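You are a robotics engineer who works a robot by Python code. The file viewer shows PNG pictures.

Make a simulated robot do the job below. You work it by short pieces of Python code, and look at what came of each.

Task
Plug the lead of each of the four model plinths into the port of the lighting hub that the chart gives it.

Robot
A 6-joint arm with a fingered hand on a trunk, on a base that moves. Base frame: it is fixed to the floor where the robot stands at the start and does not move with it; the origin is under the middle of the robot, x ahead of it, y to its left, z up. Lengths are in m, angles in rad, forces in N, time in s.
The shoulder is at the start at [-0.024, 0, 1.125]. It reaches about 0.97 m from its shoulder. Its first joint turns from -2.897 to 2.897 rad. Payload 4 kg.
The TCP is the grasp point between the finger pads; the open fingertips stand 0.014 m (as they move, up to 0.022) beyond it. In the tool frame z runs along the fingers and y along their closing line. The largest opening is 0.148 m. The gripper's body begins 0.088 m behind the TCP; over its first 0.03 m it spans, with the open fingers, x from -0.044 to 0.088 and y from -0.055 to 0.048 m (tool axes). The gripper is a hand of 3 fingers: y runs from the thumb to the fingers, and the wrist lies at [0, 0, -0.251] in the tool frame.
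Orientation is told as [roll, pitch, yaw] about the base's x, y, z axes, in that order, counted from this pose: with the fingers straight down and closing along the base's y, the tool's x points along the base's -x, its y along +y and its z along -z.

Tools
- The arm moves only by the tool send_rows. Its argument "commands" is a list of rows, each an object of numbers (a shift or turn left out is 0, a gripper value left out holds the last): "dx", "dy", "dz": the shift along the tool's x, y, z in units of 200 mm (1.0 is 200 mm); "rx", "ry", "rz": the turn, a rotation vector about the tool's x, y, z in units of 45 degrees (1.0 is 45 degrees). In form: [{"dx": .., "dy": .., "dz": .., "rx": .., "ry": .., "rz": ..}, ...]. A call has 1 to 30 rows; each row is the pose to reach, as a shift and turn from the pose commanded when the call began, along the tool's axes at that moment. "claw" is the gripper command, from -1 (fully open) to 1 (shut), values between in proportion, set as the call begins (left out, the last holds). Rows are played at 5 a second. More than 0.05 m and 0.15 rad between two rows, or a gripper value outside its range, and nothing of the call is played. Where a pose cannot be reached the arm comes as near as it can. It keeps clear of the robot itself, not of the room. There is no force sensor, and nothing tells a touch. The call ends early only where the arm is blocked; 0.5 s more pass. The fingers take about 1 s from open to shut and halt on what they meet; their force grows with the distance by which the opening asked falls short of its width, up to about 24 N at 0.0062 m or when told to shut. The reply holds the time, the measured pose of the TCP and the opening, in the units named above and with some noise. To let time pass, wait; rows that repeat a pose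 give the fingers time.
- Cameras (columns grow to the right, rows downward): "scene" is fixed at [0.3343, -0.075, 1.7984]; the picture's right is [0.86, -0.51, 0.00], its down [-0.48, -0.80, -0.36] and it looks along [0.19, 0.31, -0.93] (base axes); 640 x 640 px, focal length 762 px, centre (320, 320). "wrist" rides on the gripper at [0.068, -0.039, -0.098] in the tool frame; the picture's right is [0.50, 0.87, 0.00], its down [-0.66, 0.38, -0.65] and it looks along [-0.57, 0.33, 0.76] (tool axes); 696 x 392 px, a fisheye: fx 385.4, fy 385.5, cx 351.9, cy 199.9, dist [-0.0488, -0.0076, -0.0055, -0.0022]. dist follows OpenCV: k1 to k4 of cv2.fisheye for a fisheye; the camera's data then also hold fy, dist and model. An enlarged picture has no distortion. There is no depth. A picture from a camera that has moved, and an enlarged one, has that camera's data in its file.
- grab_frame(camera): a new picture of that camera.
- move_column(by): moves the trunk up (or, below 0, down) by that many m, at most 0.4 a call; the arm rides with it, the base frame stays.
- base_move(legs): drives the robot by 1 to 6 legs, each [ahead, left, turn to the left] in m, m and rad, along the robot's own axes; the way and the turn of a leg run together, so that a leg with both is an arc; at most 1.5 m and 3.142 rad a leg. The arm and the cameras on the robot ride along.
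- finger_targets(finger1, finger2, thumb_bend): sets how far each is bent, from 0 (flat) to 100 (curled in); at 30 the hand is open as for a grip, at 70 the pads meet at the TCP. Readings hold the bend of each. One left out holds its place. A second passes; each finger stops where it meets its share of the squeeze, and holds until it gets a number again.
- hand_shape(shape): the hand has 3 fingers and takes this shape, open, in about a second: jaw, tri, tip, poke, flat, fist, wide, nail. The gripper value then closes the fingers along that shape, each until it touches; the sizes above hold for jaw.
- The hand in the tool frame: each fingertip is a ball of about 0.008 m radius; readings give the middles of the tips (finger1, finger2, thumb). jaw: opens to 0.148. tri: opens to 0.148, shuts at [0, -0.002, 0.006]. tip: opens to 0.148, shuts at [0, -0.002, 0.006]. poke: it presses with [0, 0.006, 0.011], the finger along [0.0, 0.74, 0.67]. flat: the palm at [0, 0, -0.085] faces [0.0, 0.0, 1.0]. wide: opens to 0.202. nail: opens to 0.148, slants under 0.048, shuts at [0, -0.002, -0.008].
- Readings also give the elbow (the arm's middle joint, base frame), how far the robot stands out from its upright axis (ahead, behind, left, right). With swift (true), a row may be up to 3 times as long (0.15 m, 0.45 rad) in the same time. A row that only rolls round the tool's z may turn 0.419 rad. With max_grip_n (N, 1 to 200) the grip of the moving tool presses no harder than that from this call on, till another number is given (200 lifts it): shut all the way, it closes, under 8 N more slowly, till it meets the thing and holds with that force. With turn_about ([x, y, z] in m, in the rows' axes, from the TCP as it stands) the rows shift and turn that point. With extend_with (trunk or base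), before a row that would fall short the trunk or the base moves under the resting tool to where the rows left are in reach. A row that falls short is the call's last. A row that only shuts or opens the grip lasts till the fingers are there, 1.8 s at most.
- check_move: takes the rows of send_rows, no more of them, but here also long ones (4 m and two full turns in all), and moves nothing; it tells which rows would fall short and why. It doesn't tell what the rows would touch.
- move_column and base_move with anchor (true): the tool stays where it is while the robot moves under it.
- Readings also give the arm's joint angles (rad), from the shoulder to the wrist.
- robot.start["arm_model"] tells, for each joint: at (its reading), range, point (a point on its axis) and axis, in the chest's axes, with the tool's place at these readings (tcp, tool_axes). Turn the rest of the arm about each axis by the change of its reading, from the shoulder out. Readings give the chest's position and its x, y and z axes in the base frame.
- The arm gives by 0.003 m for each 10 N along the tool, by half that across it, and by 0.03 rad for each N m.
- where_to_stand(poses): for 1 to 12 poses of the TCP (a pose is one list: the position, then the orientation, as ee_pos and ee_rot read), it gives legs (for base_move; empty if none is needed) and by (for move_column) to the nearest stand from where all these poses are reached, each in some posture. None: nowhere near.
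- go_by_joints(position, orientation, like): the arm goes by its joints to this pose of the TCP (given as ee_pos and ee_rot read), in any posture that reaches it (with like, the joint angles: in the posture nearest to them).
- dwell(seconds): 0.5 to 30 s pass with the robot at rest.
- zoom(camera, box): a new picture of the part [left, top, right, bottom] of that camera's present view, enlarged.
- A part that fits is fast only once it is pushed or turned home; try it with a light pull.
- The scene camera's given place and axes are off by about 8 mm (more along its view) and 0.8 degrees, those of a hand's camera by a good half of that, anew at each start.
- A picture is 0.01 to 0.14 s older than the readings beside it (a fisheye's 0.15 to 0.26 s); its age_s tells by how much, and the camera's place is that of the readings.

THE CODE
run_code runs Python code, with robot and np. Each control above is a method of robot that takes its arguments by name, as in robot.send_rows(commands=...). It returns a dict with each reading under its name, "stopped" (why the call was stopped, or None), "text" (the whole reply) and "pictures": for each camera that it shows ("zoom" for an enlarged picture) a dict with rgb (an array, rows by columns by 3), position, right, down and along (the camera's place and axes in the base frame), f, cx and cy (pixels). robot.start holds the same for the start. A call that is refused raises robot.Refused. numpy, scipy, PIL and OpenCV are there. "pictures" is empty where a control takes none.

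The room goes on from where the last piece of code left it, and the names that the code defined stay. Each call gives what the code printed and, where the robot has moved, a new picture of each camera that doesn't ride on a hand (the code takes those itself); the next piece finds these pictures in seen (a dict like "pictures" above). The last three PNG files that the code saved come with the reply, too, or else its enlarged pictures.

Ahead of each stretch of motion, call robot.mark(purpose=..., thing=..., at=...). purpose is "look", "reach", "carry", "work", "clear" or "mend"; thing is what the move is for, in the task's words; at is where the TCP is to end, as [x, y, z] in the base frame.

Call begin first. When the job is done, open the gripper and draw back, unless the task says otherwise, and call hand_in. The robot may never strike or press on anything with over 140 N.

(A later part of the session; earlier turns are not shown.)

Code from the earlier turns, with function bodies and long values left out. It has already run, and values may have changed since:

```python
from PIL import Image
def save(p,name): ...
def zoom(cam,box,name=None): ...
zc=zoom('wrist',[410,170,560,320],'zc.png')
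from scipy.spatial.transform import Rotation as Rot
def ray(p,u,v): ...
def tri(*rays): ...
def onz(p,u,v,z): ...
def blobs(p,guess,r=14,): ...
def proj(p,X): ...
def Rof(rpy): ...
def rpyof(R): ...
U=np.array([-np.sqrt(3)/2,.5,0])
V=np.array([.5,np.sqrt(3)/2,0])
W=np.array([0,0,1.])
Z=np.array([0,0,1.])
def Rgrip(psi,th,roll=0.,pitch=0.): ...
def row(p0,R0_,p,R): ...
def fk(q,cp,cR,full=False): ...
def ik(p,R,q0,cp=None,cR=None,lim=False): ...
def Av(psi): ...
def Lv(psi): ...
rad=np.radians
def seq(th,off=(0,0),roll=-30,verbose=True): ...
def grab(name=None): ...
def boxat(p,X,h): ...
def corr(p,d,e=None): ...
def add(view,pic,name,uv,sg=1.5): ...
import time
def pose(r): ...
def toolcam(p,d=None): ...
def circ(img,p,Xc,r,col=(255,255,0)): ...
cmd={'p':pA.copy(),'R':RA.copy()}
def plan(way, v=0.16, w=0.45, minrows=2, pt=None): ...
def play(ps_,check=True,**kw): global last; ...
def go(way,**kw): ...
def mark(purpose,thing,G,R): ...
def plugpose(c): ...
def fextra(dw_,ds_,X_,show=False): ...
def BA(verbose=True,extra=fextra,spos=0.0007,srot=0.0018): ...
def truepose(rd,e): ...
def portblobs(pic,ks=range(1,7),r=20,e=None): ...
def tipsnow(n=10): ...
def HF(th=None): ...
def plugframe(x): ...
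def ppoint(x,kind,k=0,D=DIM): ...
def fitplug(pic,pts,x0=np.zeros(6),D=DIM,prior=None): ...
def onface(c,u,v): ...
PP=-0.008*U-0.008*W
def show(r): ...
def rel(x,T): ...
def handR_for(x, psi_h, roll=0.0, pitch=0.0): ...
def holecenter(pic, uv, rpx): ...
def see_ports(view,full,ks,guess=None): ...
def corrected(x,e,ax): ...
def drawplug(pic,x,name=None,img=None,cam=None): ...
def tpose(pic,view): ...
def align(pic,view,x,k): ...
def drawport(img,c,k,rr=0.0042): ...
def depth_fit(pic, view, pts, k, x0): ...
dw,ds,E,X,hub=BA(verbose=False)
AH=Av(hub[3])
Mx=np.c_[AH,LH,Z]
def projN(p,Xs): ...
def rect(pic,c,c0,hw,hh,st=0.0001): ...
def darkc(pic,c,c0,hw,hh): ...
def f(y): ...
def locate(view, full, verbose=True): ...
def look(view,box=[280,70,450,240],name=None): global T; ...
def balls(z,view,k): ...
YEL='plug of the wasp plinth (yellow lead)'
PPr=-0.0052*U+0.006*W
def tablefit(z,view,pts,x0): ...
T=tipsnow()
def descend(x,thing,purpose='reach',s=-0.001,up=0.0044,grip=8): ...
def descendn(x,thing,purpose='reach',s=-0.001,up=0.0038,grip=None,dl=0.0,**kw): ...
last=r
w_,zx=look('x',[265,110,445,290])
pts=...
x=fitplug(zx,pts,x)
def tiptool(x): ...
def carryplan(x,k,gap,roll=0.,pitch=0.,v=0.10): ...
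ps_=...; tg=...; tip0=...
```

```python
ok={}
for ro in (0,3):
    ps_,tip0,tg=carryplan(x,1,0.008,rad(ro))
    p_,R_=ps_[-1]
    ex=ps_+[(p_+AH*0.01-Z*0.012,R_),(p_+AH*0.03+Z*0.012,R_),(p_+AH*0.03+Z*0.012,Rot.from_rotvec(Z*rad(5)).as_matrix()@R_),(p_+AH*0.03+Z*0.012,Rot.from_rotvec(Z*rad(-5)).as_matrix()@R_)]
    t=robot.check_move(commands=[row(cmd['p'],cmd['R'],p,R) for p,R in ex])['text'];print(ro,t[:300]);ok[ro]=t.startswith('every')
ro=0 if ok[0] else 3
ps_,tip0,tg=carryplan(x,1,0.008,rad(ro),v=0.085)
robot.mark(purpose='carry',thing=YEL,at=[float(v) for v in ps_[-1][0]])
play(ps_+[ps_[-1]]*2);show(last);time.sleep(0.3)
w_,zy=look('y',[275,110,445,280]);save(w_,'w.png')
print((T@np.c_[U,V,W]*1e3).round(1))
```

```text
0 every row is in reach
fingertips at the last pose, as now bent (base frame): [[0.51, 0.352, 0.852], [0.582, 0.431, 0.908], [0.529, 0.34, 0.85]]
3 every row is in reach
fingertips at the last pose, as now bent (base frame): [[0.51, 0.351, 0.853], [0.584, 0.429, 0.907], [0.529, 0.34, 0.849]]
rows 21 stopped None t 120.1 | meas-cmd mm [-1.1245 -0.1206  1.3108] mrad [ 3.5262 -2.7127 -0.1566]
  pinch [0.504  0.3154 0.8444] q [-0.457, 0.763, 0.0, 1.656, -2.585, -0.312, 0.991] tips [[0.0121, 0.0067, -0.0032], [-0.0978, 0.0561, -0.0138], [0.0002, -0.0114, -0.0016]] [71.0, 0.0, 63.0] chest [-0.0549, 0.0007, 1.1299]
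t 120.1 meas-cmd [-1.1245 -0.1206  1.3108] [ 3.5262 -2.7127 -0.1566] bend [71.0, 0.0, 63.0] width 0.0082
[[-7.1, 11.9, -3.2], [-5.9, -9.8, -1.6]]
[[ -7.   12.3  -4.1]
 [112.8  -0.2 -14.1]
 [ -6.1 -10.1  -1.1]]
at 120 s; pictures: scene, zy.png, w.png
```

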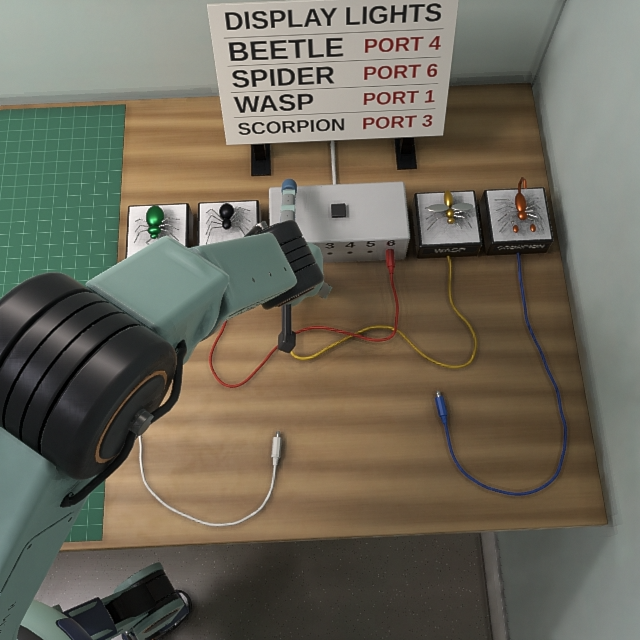

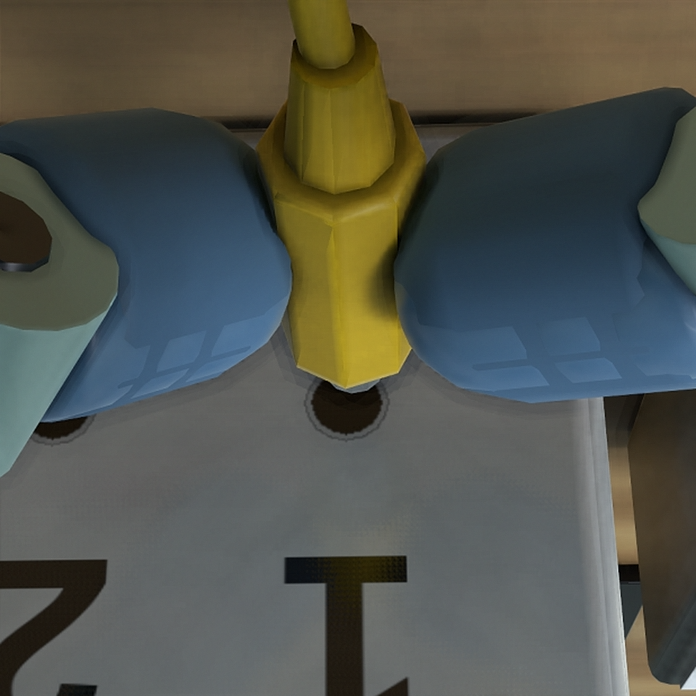

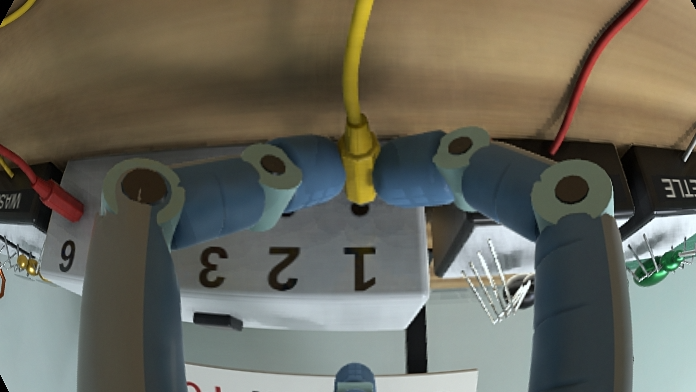

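```python
locate('y',w_)
pts=[('b',0,(331,227)),('b',-1,(276,201)),('b',1,(397,204)),('b',-2,(256,149)),('b',2,(427,154)),('f',0,(346,388)),('f',-1,(296,368)),('f',1,(399,371))]
x=fitplug(zy,pts,x)
img=drawplug(zy,x);drawport(img,corr(zy,dw,E['y']),1);drawport(img,corr(zy,dw,E['y']),2);Image.fromarray(img).save('o.png')
rel(x,T);e,ax=align(zy,'y',x,1);balls(zy,'y',1)
```

```text
locate y [-0.57 -0.46  0.02 -0.16 -0.15 -0.55] [('d1', np.float64(1.0)), ('d2', np.float64(1.0)), ('d3', np.float64(1.01)), ('d6', np.float64(0.99))] res [-0.1  0.5  0.2 -0.5  0.1 -0.2 -0.3  0.4]
pos mm [ 1.8951  0.9727 -8.2568] ypr deg [ 2.659  -0.0533 -4.3343] rms 1.23 sd [0.713  0.0526 0.4279] [0.2051 0.3464 0.5536]
tip in plug frame [ 1.  11.3  5. ] 12.4
tip in plug frame [  2.  -11.2   2.6] 11.5
axis below pinch line mm 3.81
y pin tip rel port (in,left,up) mm [-9.74  0.8   1.61] axis yaw,pitch deg [0.3 1. ] axis at face [0.   0.85 1.78]
true-cmd [-1.29  0.77  1.  ] balls rel port [[-34.6, 12.0, 6.2], [-33.5, -10.5, 3.9]] mid [-34.03   0.76   5.05]
at 120 s; pictures: o.png
```

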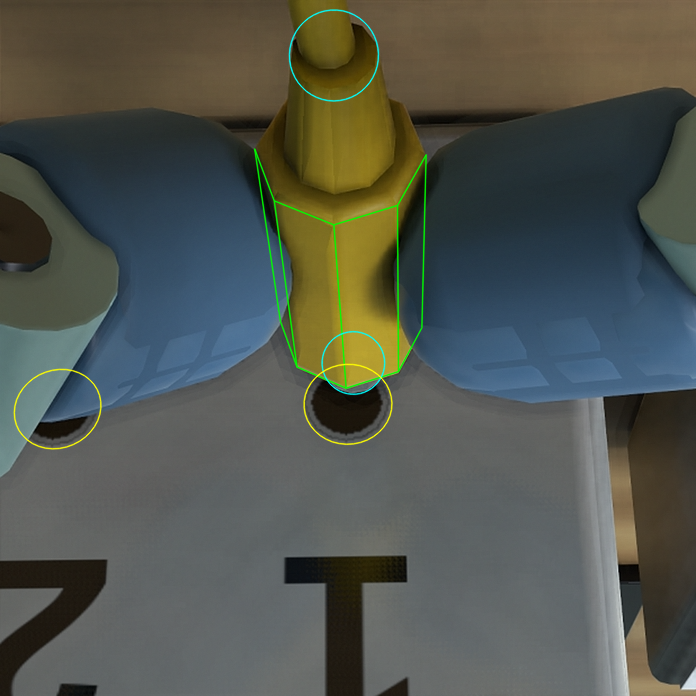

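```python
def shift(d,n=3,hold=2,**kw):
    d=np.array(d,float)*1e-3;p0=cmd['p'].copy();R=cmd['R']
    fr=[(1-np.cos(np.pi*(i+1)/n))/2 for i in range(n)]+[1]*hold
    r=play([(p0+Mx@d*f,R) for f in fr],**kw);show(r);time.sleep(0.3);return r
robot.mark(purpose='carry',thing=YEL,at=[float(v) for v in cmd['p']+Mx@np.array([7.5,-0.8,-1.6])*1e-3])
shift([7.5,-0.8,-1.6])
w_,zz=look('z',[275,110,445,280])
x=fitplug(zz,pts,x)
img=drawplug(zz,x);drawport(img,corr(zz,dw,E['z']),1);drawport(img,corr(zz,dw,E['z']),2);Image.fromarray(img).save('o.png')
e,ax=align(zz,'z',x,1);balls(zz,'z',1)
```

```text
rows 5 stopped None t 121.2 | meas-cmd mm [-1.0431  0.0269 -0.0892] mrad [ 3.5262 -2.7127 -0.1566]
  pinch [0.5083 0.3218 0.8414] q [-0.464, 0.782, 0.0, 1.625, -2.615, -0.321, 1.028] tips [[0.0121, 0.0067, -0.0032], [-0.0978, 0.0561, -0.0138], [0.0002, -0.0114, -0.0016]] [71.0, 0.0, 63.0] chest [-0.0549, 0.0007, 1.1299]
t 121.2 meas-cmd [-1.0431  0.0269 -0.0892] [ 3.5262 -2.7127 -0.1566] bend [71.0, 0.0, 63.0] width 0.0082
[[-7.1, 11.9, -3.2], [-5.9, -9.8, -1.6]]
pos mm [ 1.8951  0.9727 -8.2568] ypr deg [ 2.659  -0.0533 -4.3343] rms 1.23 sd [0.713  0.0526 0.4279] [0.2051 0.3464 0.5536]
z pin tip rel port (in,left,up) mm [-1.37  0.12 -1.19] axis yaw,pitch deg [0.2 0.9] axis at face [ 0.    0.13 -1.16]
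true-cmd [-0.42  0.9  -0.19] balls rel port [[-26.2, 11.3, 3.4], [-25.2, -11.2, 1.1]] mid [-25.69   0.05   2.26]
at 121 s; pictures: scene, zz.png, o.png
```

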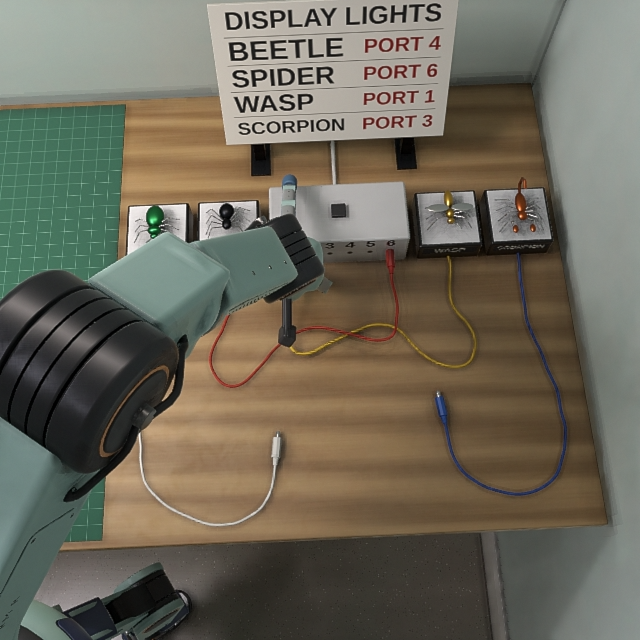

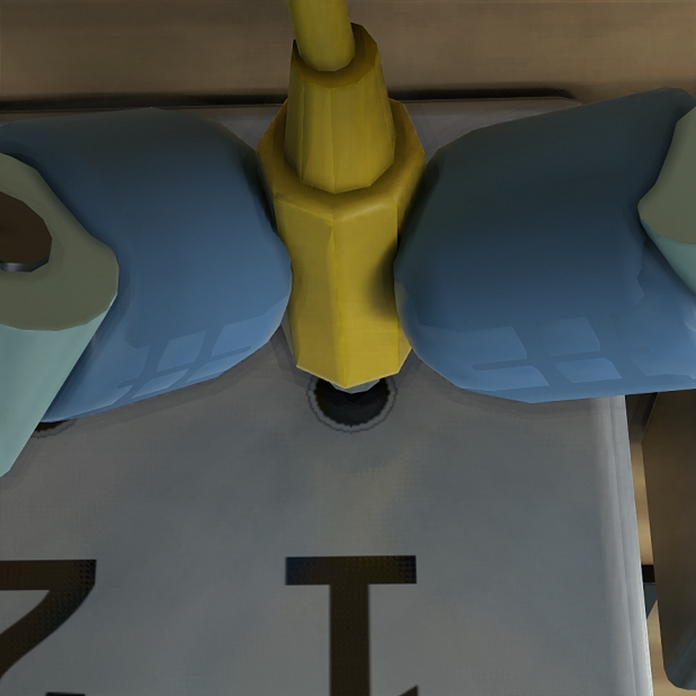

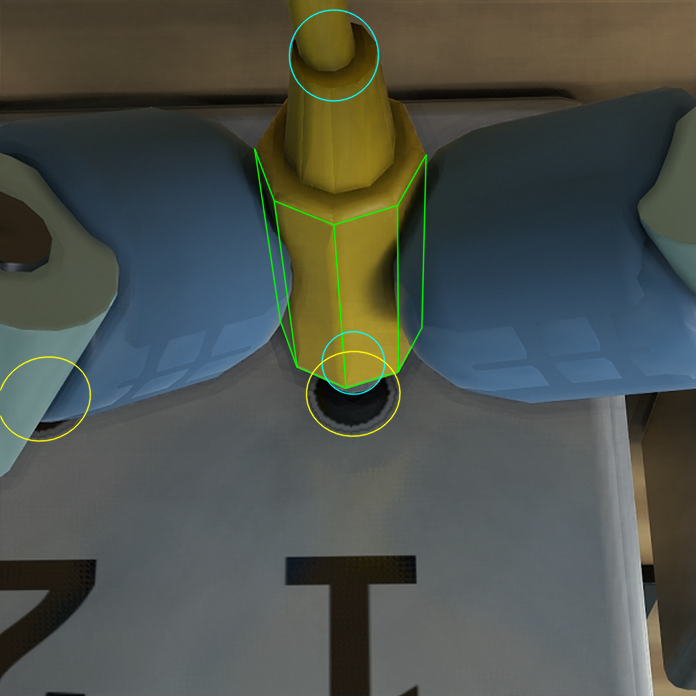

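```python
shift([0.3,-0.1,1.3],n=2)
def chk(view,k,pts=None,box=[275,110,445,280]):
    global x,e,ax,w_,zc
    w_,zc=look(view,box)
    if pts is not None: x=fitplug(zc,pts,x)
    img=drawplug(zc,x);drawport(img,corr(zc,dw,E[view]),k);Image.fromarray(img).save('o.png')
    e,ax=align(zc,view,x,k);return balls(zc,view,k)
chk('a1',1)
```

```text
rows 4 stopped None t 122.1 | meas-cmd mm [-0.7719 -0.5913 -0.4892] mrad [ 3.5262 -2.7127 -0.1566]
  pinch [0.5088 0.3214 0.8423] q [-0.464, 0.778, 0.0, 1.627, -2.616, -0.321, 1.03] tips [[0.0121, 0.0067, -0.0032], [-0.0978, 0.0561, -0.0138], [0.0002, -0.0114, -0.0016]] [71.0, 0.0, 63.0] chest [-0.0548, 0.0007, 1.1299]
t 122.1 meas-cmd [-0.7719 -0.5913 -0.4892] [ 3.5262 -2.7127 -0.1566] bend [71.0, 0.0, 63.0] width 0.0082
[[-7.1, 11.9, -3.2], [-5.9, -9.8, -1.6]]
a1 pin tip rel port (in,left,up) mm [-1.51  0.1   0.32] axis yaw,pitch deg [0.3 0.9] axis at face [0.   0.11 0.35]
true-cmd [-0.86  0.97  0.03] balls rel port [[-26.4, 11.2, 5.0], [-25.3, -11.2, 2.6]] mid [-25.86   0.03   3.78]
at 122 s; pictures: scene, za1.png, o.png
```

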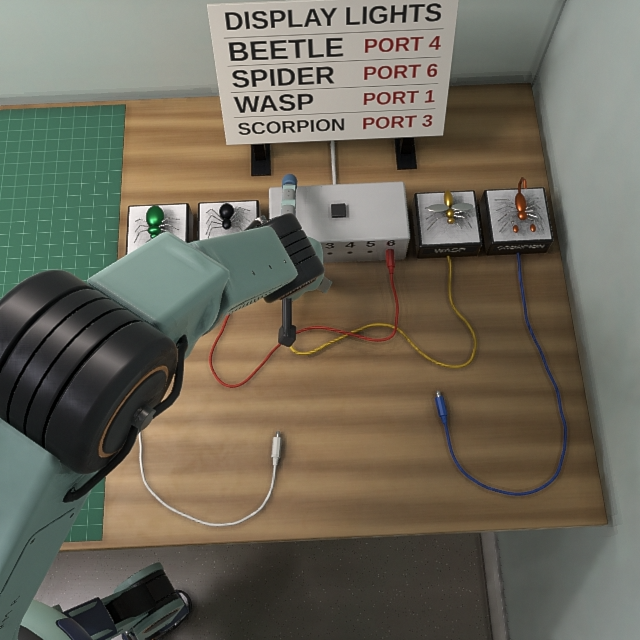

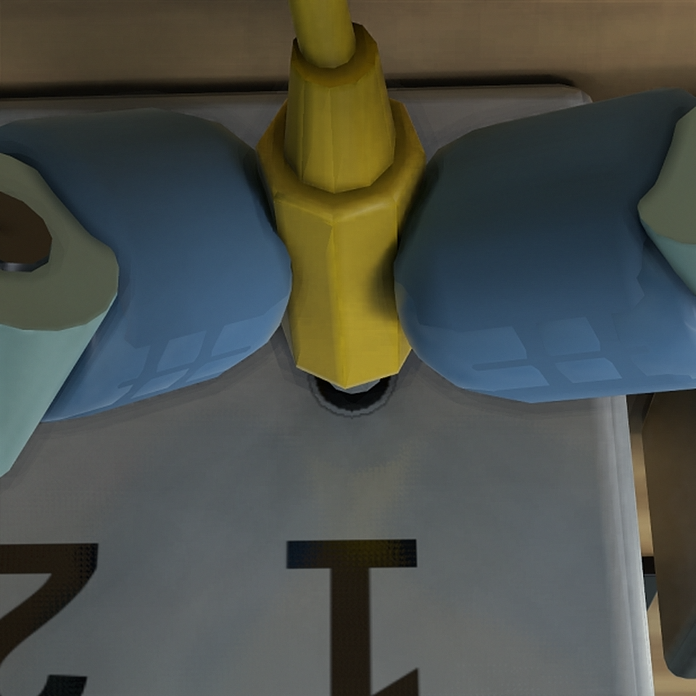

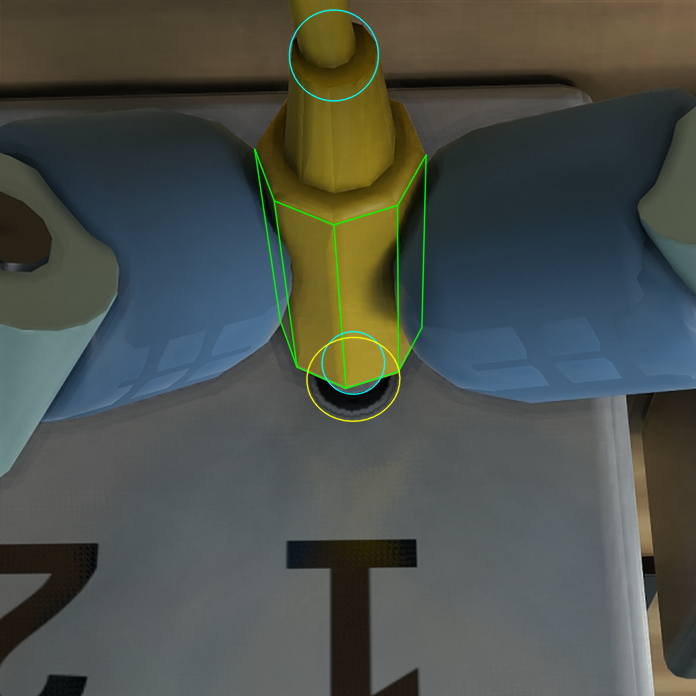

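```python
robot.mark(purpose='work',thing=YEL,at=[float(v) for v in cmd['p']+AH*0.0035])
shift([3.5,-0.1,0.0],n=4)
chk('a2',1)
```

```text
rows 6 stopped None t 123.4 | meas-cmd mm [ 0.2009 -1.5371 -0.7892] mrad [ 3.5262 -2.7127 -0.1566]
  pinch [0.5115 0.3235 0.842 ] q [-0.468, 0.785, 0.0, 1.613, -2.632, -0.328, 1.049] tips [[0.0118, 0.008, -0.0027], [-0.0978, 0.0561, -0.0138], [0.0001, -0.0126, -0.0006]] [71.0, 0.0, 62.0] chest [-0.0549, 0.0005, 1.1299]
t 123.4 meas-cmd [ 0.2009 -1.5371 -0.7892] [ 3.5262 -2.7127 -0.1566] bend [71.0, 0.0, 62.0] width 0.0083
[[-6.2, 12.8, -2.7], [-6.4, -10.9, -0.6]]
a2 pin tip rel port (in,left,up) mm [ 2.1  -0.45  0.51] axis yaw,pitch deg [0.2 1. ] axis at face [ 0.   -0.45  0.48]
true-cmd [-0.75  0.55  0.2 ] balls rel port [[-22.3, 10.8, 4.2], [-22.2, -12.6, 2.6]] mid [-22.25  -0.9    3.4 ]
at 123 s; pictures: scene, za2.png, o.png
```

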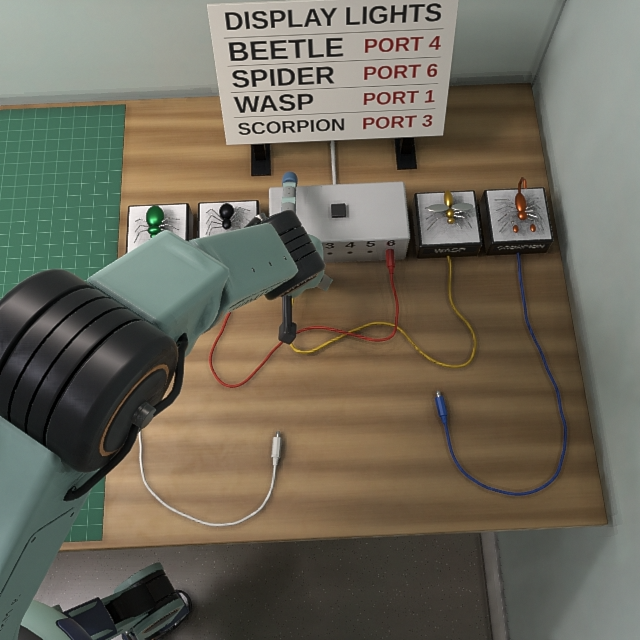

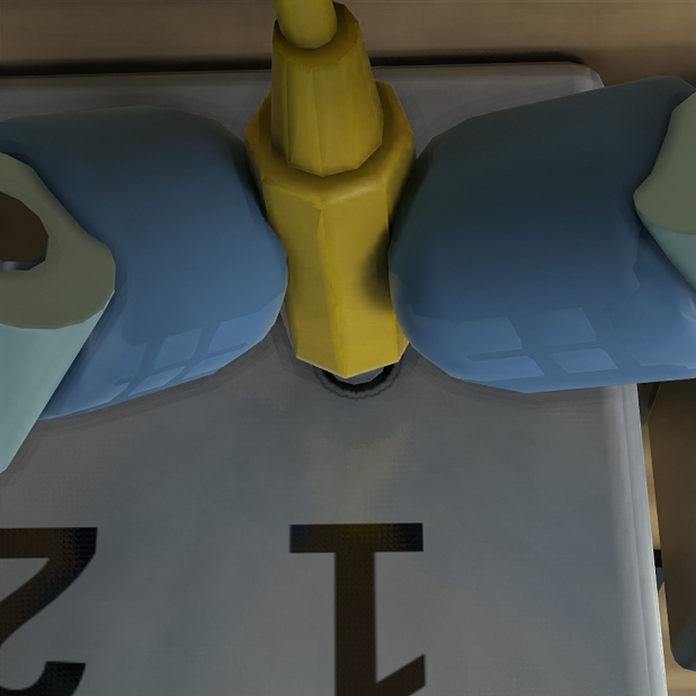

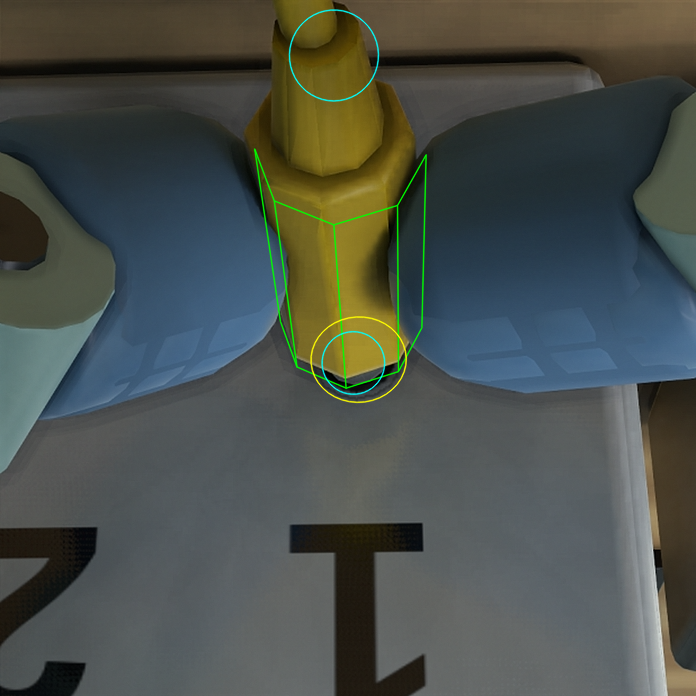

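```python
pts=[('b',0,(321,207)),('b',-1,(267,181)),('b',1,(386,184)),('b',-2,(245,130)),('b',2,(415,134)),('f',0,(344,377)),('f',-1,(295,357)),('f',1,(398,360))]
x=fitplug(zc,pts,x);rel(x,T);e,ax=align(zc,'a2',x,1)
xd=depth_fit(zc,'a2',pts,1,x);rel(xd,T)
img=drawplug(zc,x);drawport(img,corr(zc,dw,E['a2']),1);Image.fromarray(img).save('o.png')
zs=zoom('wrist',[335,175,395,235],'zs.png')
```

```text
pos mm [ 1.4815  0.4816 -9.3708] ypr deg [ 4.0633  1.2282 -4.6435] rms 1.3 sd [0.7064 0.0524 0.4337] [0.2061 0.3614 0.5628]
tip in plug frame [ 2.3 11.7  5.2] 12.8
tip in plug frame [  1.6 -11.7   3.5] 12.2
axis below pinch line mm 4.35
a2 pin tip rel port (in,left,up) mm [ 1.66 -0.29 -0.03] axis yaw,pitch deg [1.6 2.2] axis at face [ 0.   -0.34 -0.1 ]
pos mm [ 1.2659  0.5177 -9.2396] ypr deg [ 4.254   1.1503 -4.9906] rms 1.37 sd [0.3529 0.0475 0.2054] [0.173  0.3137 0.5255]
  constrained depth mm 1.44 yaw,pitch [1.8 2.2]
tip in plug frame [ 2.5 11.7  5.1] 12.7
tip in plug frame [  1.8 -11.7   3.4] 12.2
axis below pinch line mm 4.22
at 123 s; pictures: o.png, zs.png
```

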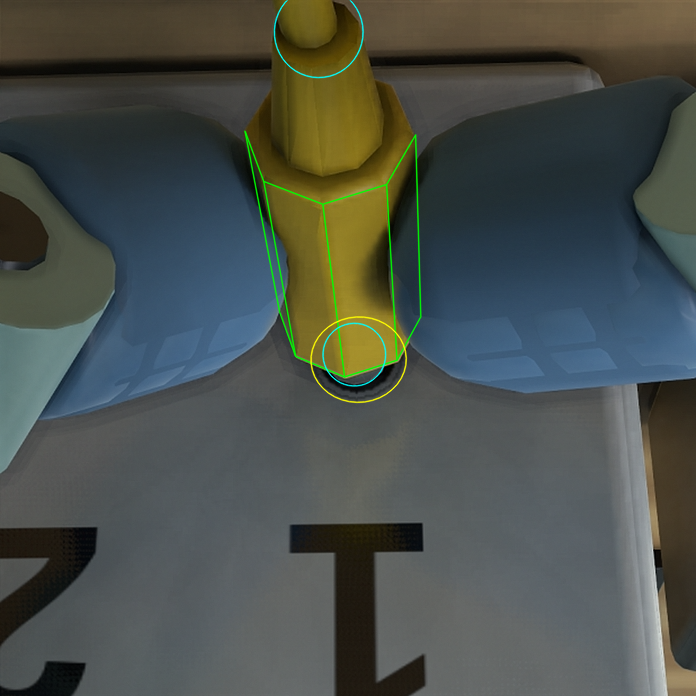

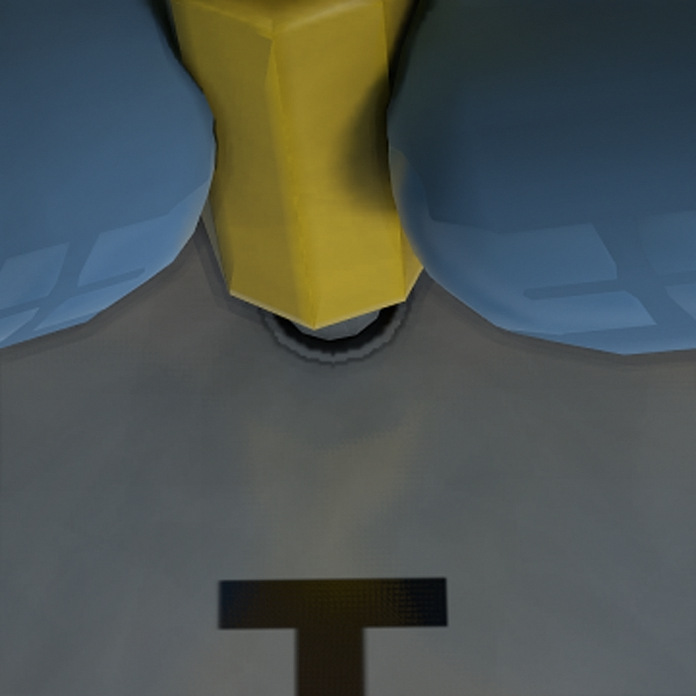

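```python
shift([1.8,0.5,-0.3],n=3)
chk('a3',1)
```

```text
rows 5 stopped None t 124.5 | meas-cmd mm [-0.2001 -1.5617  0.7108] mrad [ 3.5262 -2.7127 -0.1566]
  pinch [0.5115 0.3253 0.8432] q [-0.471, 0.789, 0.0, 1.607, -2.637, -0.328, 1.058] tips [[0.0131, 0.0056, -0.0031], [-0.0978, 0.0561, -0.0138], [0.0001, -0.0126, -0.0006]] [71.0, 0.0, 62.0] chest [-0.0549, 0.0005, 1.1299]
t 124.5 meas-cmd [-0.2001 -1.5617  0.7108] [ 3.5262 -2.7127 -0.1566] bend [71.0, 0.0, 62.0] width 0.0082
[[-8.5, 11.4, -3.1], [-6.4, -10.9, -0.6]]
a3 pin tip rel port (in,left,up) mm [ 3.36  0.08 -0.82] axis yaw,pitch deg [1.7 2.2] axis at face [ 0.   -0.02 -0.95]
true-cmd [-0.84  0.4  -0.26] balls rel port [[-21.9, 10.8, 2.9], [-20.4, -12.2, 1.7]] mid [-21.16  -0.72   2.29]
at 125 s; pictures: scene, za3.png, o.png
```

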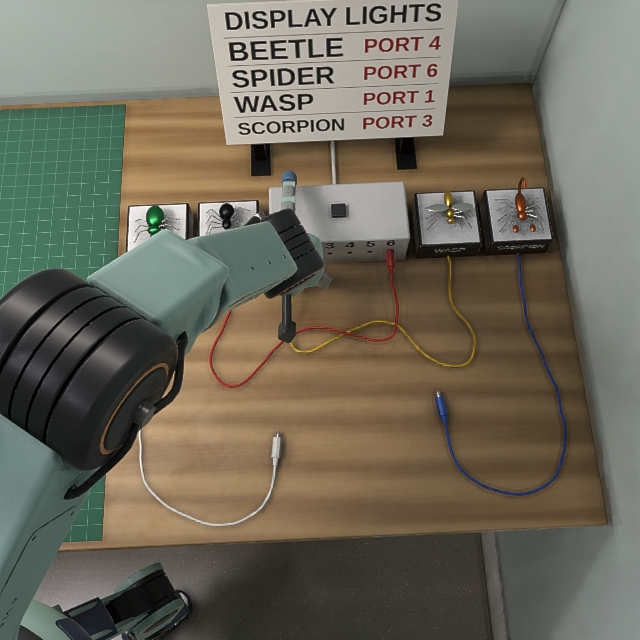

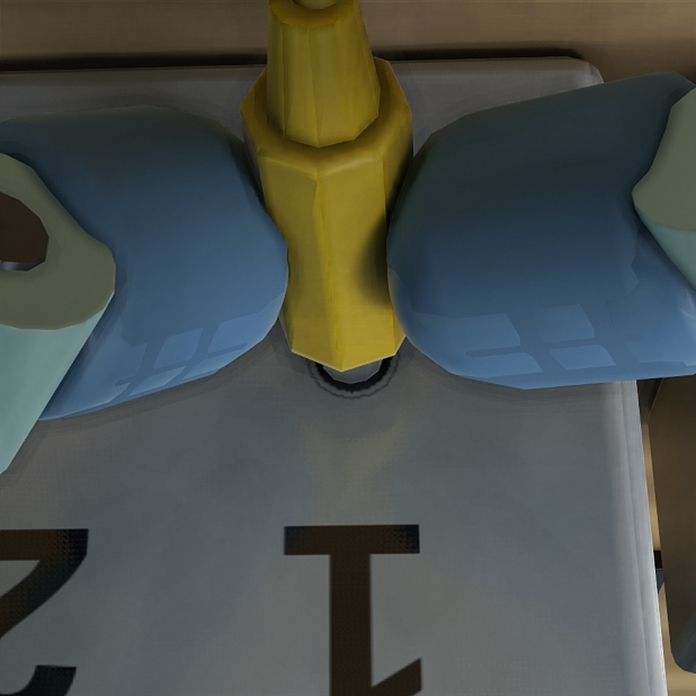

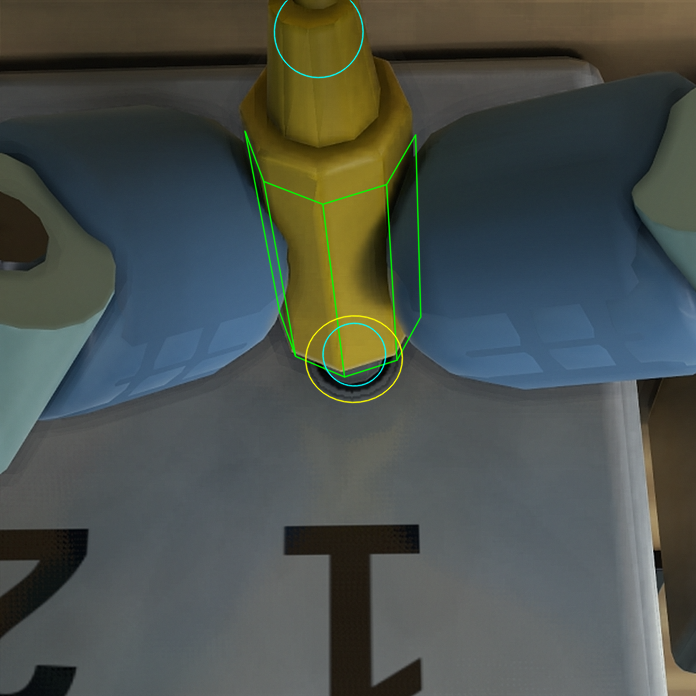

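```python
pts=[('b',0,(317,181)),('b',-1,(261,156)),('b',1,(382,159)),('b',-2,(240,104)),('b',2,(412,109)),('f',0,(340,371)),('f',-1,(291,351)),('f',1,(395,354))]
x=fitplug(zc,pts,x);rel(x,T);e,ax=align(zc,'a3',x,1)
xd=depth_fit(zc,'a3',pts,1,x);rel(xd,T)
img=drawplug(zc,x);drawport(img,corr(zc,dw,E['a3']),1);Image.fromarray(img).save('o.png')
save(w_,'w.png')
```

```text
pos mm [-0.8871  0.2005 -9.3135] ypr deg [ 4.0241  3.8083 -4.977 ] rms 1.44 sd [0.6671 0.0519 0.4193] [0.2028 0.3795 0.5676]
tip in plug frame [ 3.5 11.5  4.4] 12.3
tip in plug frame [  4.2 -11.5   3.1] 11.9
axis below pinch line mm 3.75
a3 pin tip rel port (in,left,up) mm [ 0.91 -0.12  0.35] axis yaw,pitch deg [1.6 4.7] axis at face [ 0.   -0.15  0.28]
pos mm [-0.4978  0.222  -9.5641] ypr deg [ 4.1317  3.9316 -5.1452] rms 1.42 sd [0.3313 0.0473 0.1969] [0.1712 0.3273 0.5337]
  constrained depth mm 1.3 yaw,pitch [1.7 4.9]
tip in plug frame [ 3.2 11.5  4.7] 12.4
tip in plug frame [  3.8 -11.5   3.4] 12.0
axis below pinch line mm 4.02
at 125 s; pictures: o.png, w.png
```

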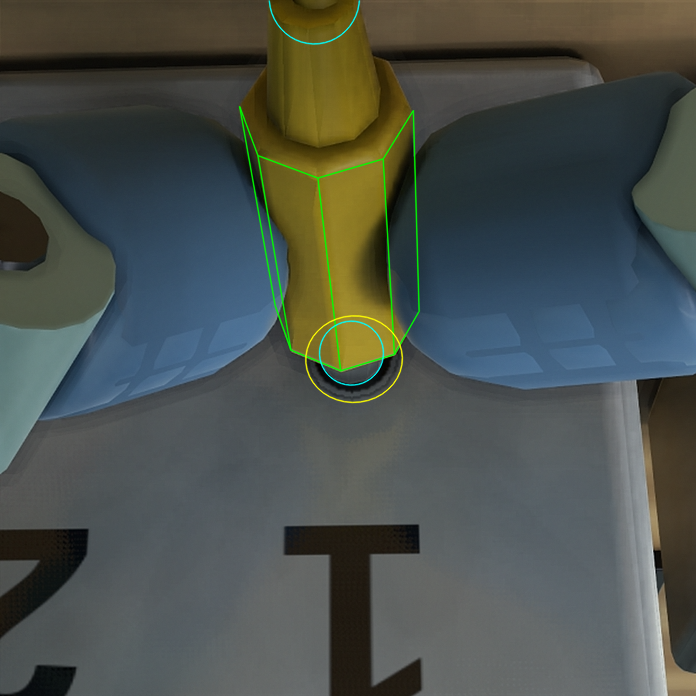

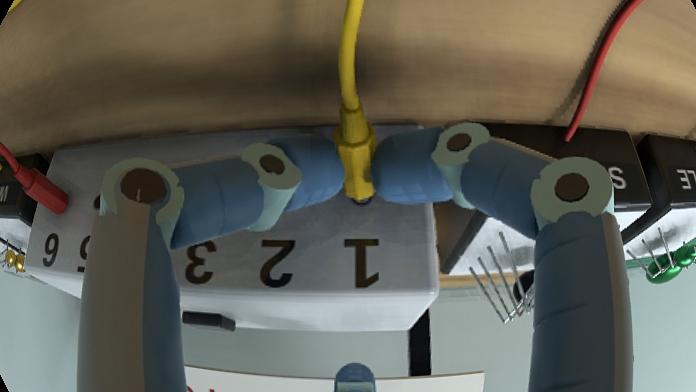

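```python
robot.mark(purpose='work',thing=YEL,at=[float(v) for v in cmd['p']+Mx@np.array([0.6,0.3,-6.8])*1e-3])
shift([0.6,0.3,-6.8],n=5)
chk('a4',1,box=[265,70,455,260]);save(w_,'w.png')
```

```text
rows 7 stopped None t 126.2 | meas-cmd mm [-0.1159 -0.5324 -0.4892] mrad [ 2.6011 -0.9427 -3.1584]
  pinch [0.5116 0.327  0.8353] q [-0.471, 0.803, 0.0, 1.6, -2.625, -0.321, 1.045] tips [[0.0119, 0.0074, -0.0031], [-0.0978, 0.0561, -0.0138], [0.0001, -0.0126, -0.0006]] [71.0, 0.0, 62.0] chest [-0.0549, 0.0006, 1.1299]
t 126.2 meas-cmd [-0.1159 -0.5324 -0.4892] [ 2.6011 -0.9427 -3.1584] bend [71.0, 0.0, 62.0] width 0.008
[[-6.6, 12.4, -3.1], [-6.4, -10.9, -0.6]]
a4 pin tip rel port (in,left,up) mm [ 2.3  -0.05 -5.85] axis yaw,pitch deg [1.6 4.8] axis at face [ 0.   -0.12 -6.04]
true-cmd [-0.06  0.17  0.32] balls rel port [[-19.2, 11.2, -2.9], [-19.1, -12.2, -4.5]] mid [-19.16  -0.48  -3.68]
at 126 s; pictures: scene, za4.png, o.png, w.png
```

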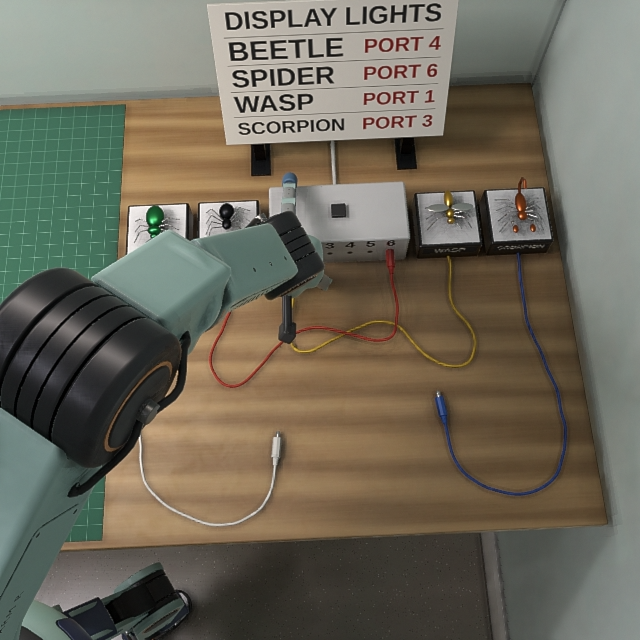

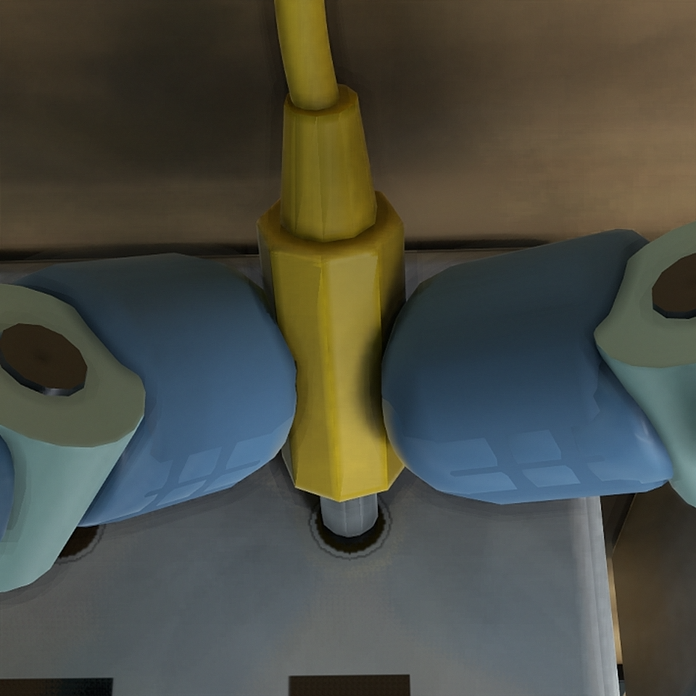

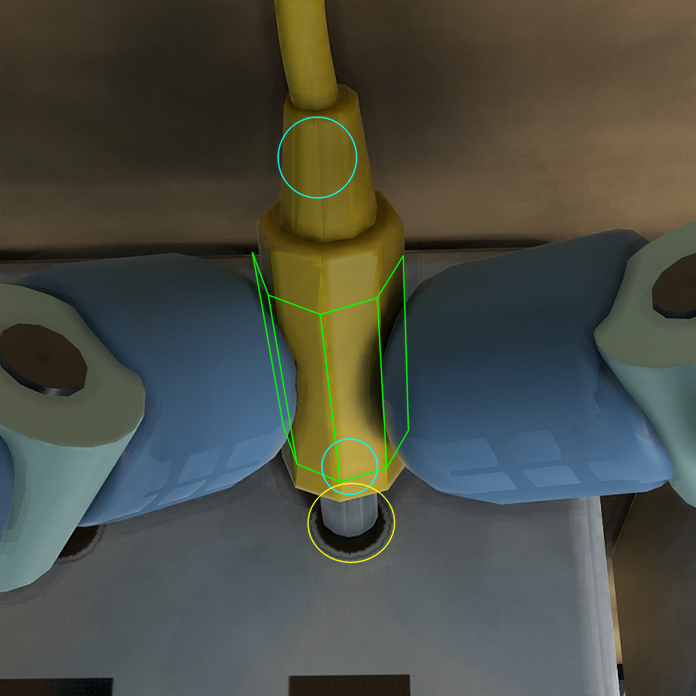

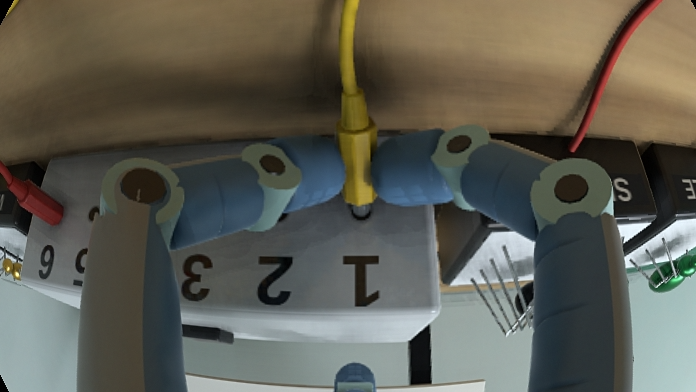

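```python
pts=[('b',0,(323,261)),('b',-1,(272,252)),('b',1,(379,253)),('b',-2,(257,222)),('b',2,(405,226)),('f',0,(340,501)),('f',-1,(296,488)),('f',1,(387,489))]
x=fitplug(zc,pts,np.r_[x[:4],0.35,x[5]]);rel(x,T);e,ax=align(zc,'a4',x,1)
img=drawplug(zc,x);drawport(img,corr(zc,dw,E['a4']),1);Image.fromarray(img).save('o.png')
s=zoom('scene',[240,230,400,390],'s.png')
```

```text
pos mm [  0.0517   0.3938 -10.8819] ypr deg [ 3.5862 21.4451 -5.045 ] rms 1.1 sd [0.7123 0.0679 0.4494] [0.2519 0.6646 0.8149]
tip in plug frame [ 5.7 11.8  4.9] 12.8
tip in plug frame [  4.7 -11.6   3.5] 12.1
axis below pinch line mm 4.2
a4 pin tip rel port (in,left,up) mm [ 1.43 -0.12  0.26] axis yaw,pitch deg [ 1.2 22.4] axis at face [ 0.   -0.15 -0.33]
at 126 s; pictures: o.png, s.png
```

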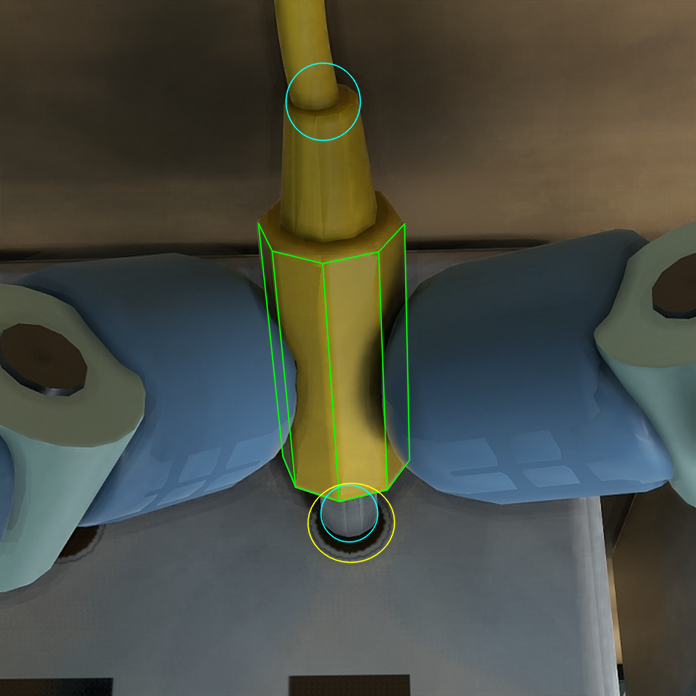

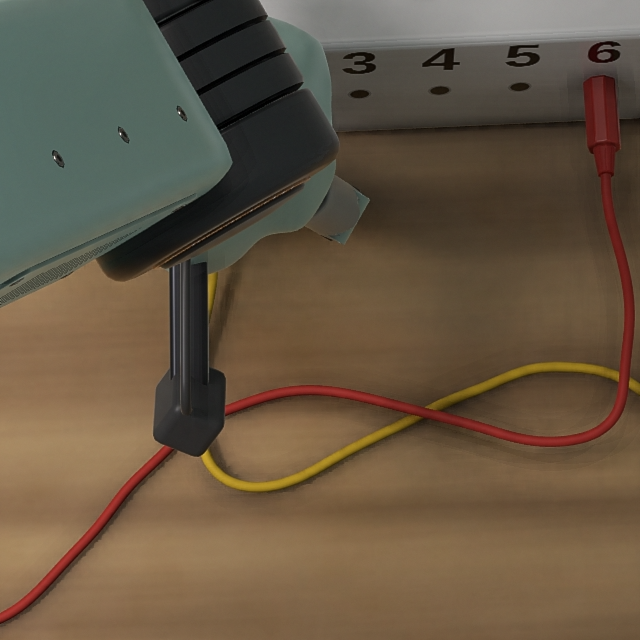

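```python
r=robot.finger_targets(finger1=61.5,thumb_bend=61.5);last=r;show(r);time.sleep(0.4)
chk('a5',1,box=[265,70,455,260]);save(w_,'w.png');print((T@np.c_[U,V,W]*1e3).round(1))
```

```text
t 127.6 meas-cmd [-0.0159 -0.4324 -0.6892] [ 3.0662 -1.8226  1.8425] bend [66.0, 0.0, 60.0] width 0.0232
[[-9.9, 15.7, 0.9], [-12.9, -21.7, 5.6]]
a5 pin tip rel port (in,left,up) mm [ 1.35 -0.08  0.22] axis yaw,pitch deg [ 1.3 22.4] axis at face [ 0.   -0.11 -0.34]
true-cmd [-0.13  0.2   0.29] balls rel port [[-19.9, 15.1, -7.5], [-22.3, -22.4, -13.3]] mid [-21.14  -3.64 -10.41]
[[ -9.5  16.1   0.9]
 [112.7  -0.2 -14. ]
 [-12.6 -21.3   6. ]]
at 128 s; pictures: scene, za5.png, o.png, w.png
```

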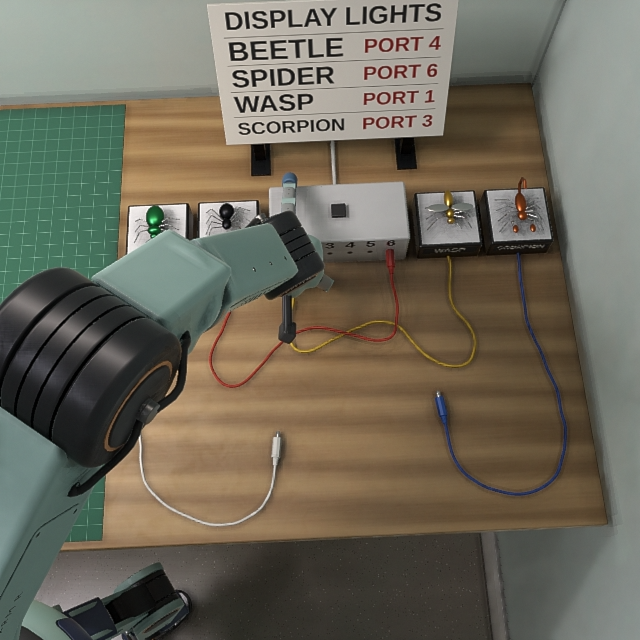

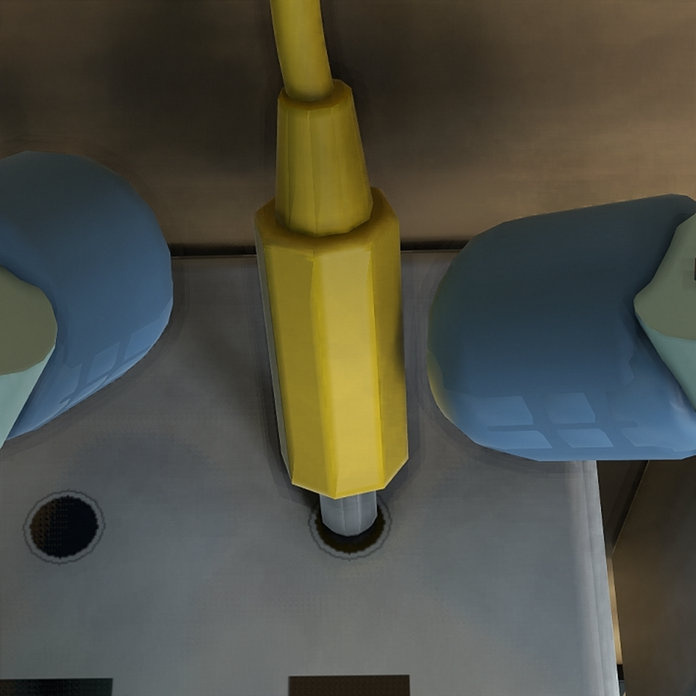

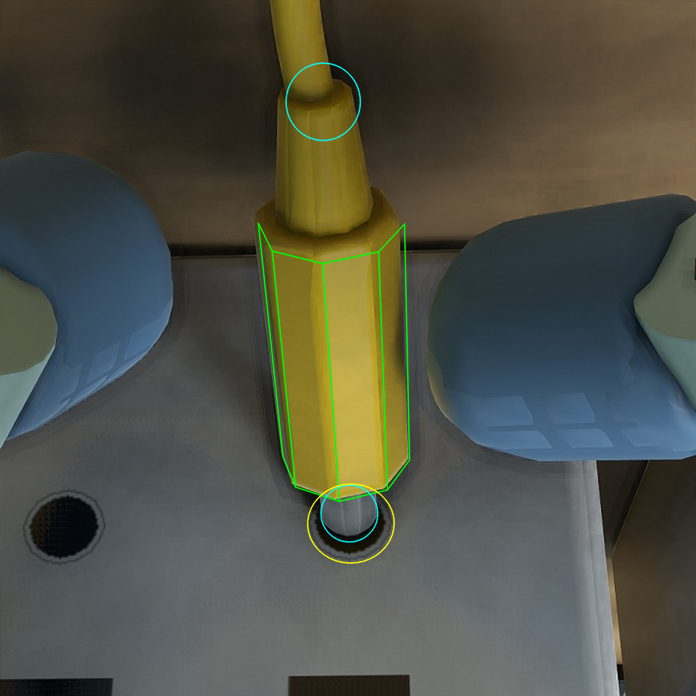

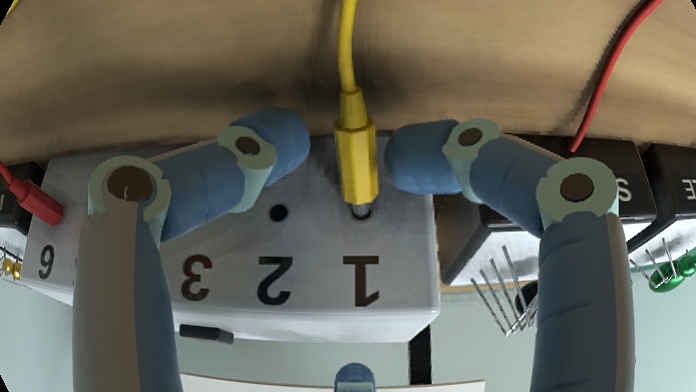

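```python
pts=[('b',0,(317,256)),('b',-1,(267,245)),('b',1,(374,249)),('b',-2,(255,215)),('b',2,(400,221)),('f',0,(336,498)),('f',-1,(292,483)),('f',1,(384,487)),('f',2,(408,458))]
x=fitplug(zc,pts,x);e,ax=align(zc,'a5',x,1)
def toneck(x,thing,s=-0.0148,up=0.0003,n=4,purpose='reach'):
    o,Rp=plugframe(x);d=Mx.T@(cmd['R']@(o+Rp[:,0]*s-PPr))+np.array([0,0,up]);print('move',d*1e3)
    robot.mark(purpose=purpose,thing=thing,at=[float(v) for v in cmd['p']+Mx@d]);shift(d*1e3,n=n)
toneck(x,YEL)
w_,zc=look('a6',[265,110,455,300]);balls(zc,'a6',1);print((T@np.c_[U,V,W]*1e3).round(1))
```

```text
pos mm [ -0.5032   0.1718 -10.9745] ypr deg [ 3.8235 21.6031 -7.1615] rms 0.94 sd [0.6666 0.0575 0.4277] [0.2206 0.5972 0.7142]
a5 pin tip rel port (in,left,up) mm [ 0.76 -0.18  0.18] axis yaw,pitch deg [ 1.5 22.6] axis at face [-0.   -0.2  -0.13]
move [-22.0258   0.2085  -4.4745]
rows 6 stopped None t 128.9 | meas-cmd mm [-1.5186 -1.4678 -1.6148] mrad [ 3.0662 -1.8226  1.8425]
  pinch [0.4997 0.3066 0.8296] q [-0.447, 0.778, 0.0, 1.677, -2.51, -0.284, 0.904] tips [[0.021, 0.0114, 0.0046], [-0.0978, 0.0561, -0.0138], [0.0003, -0.0252, 0.0056]] [61.0, 0.0, 60.0] chest [-0.0548, 0.0007, 1.1299]
t 128.9 meas-cmd [-1.5186 -1.4678 -1.6148] [ 3.0662 -1.8226  1.8425] bend [61.0, 0.0, 60.0] width 0.0281
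[[-12.5, 20.4, 4.6], [-12.9, -21.7, 5.6]]
true-cmd [-0.73  1.12  0.05] balls rel port [[-43.3, 21.2, -17.1], [-45.1, -21.3, -18.1]] mid [-44.2   -0.04 -17.56]
[[-12.3  21.1   4.9]
 [112.8  -0.3 -14.1]
 [-12.7 -21.4   5.9]]
at 129 s; pictures: scene, za6.png
```

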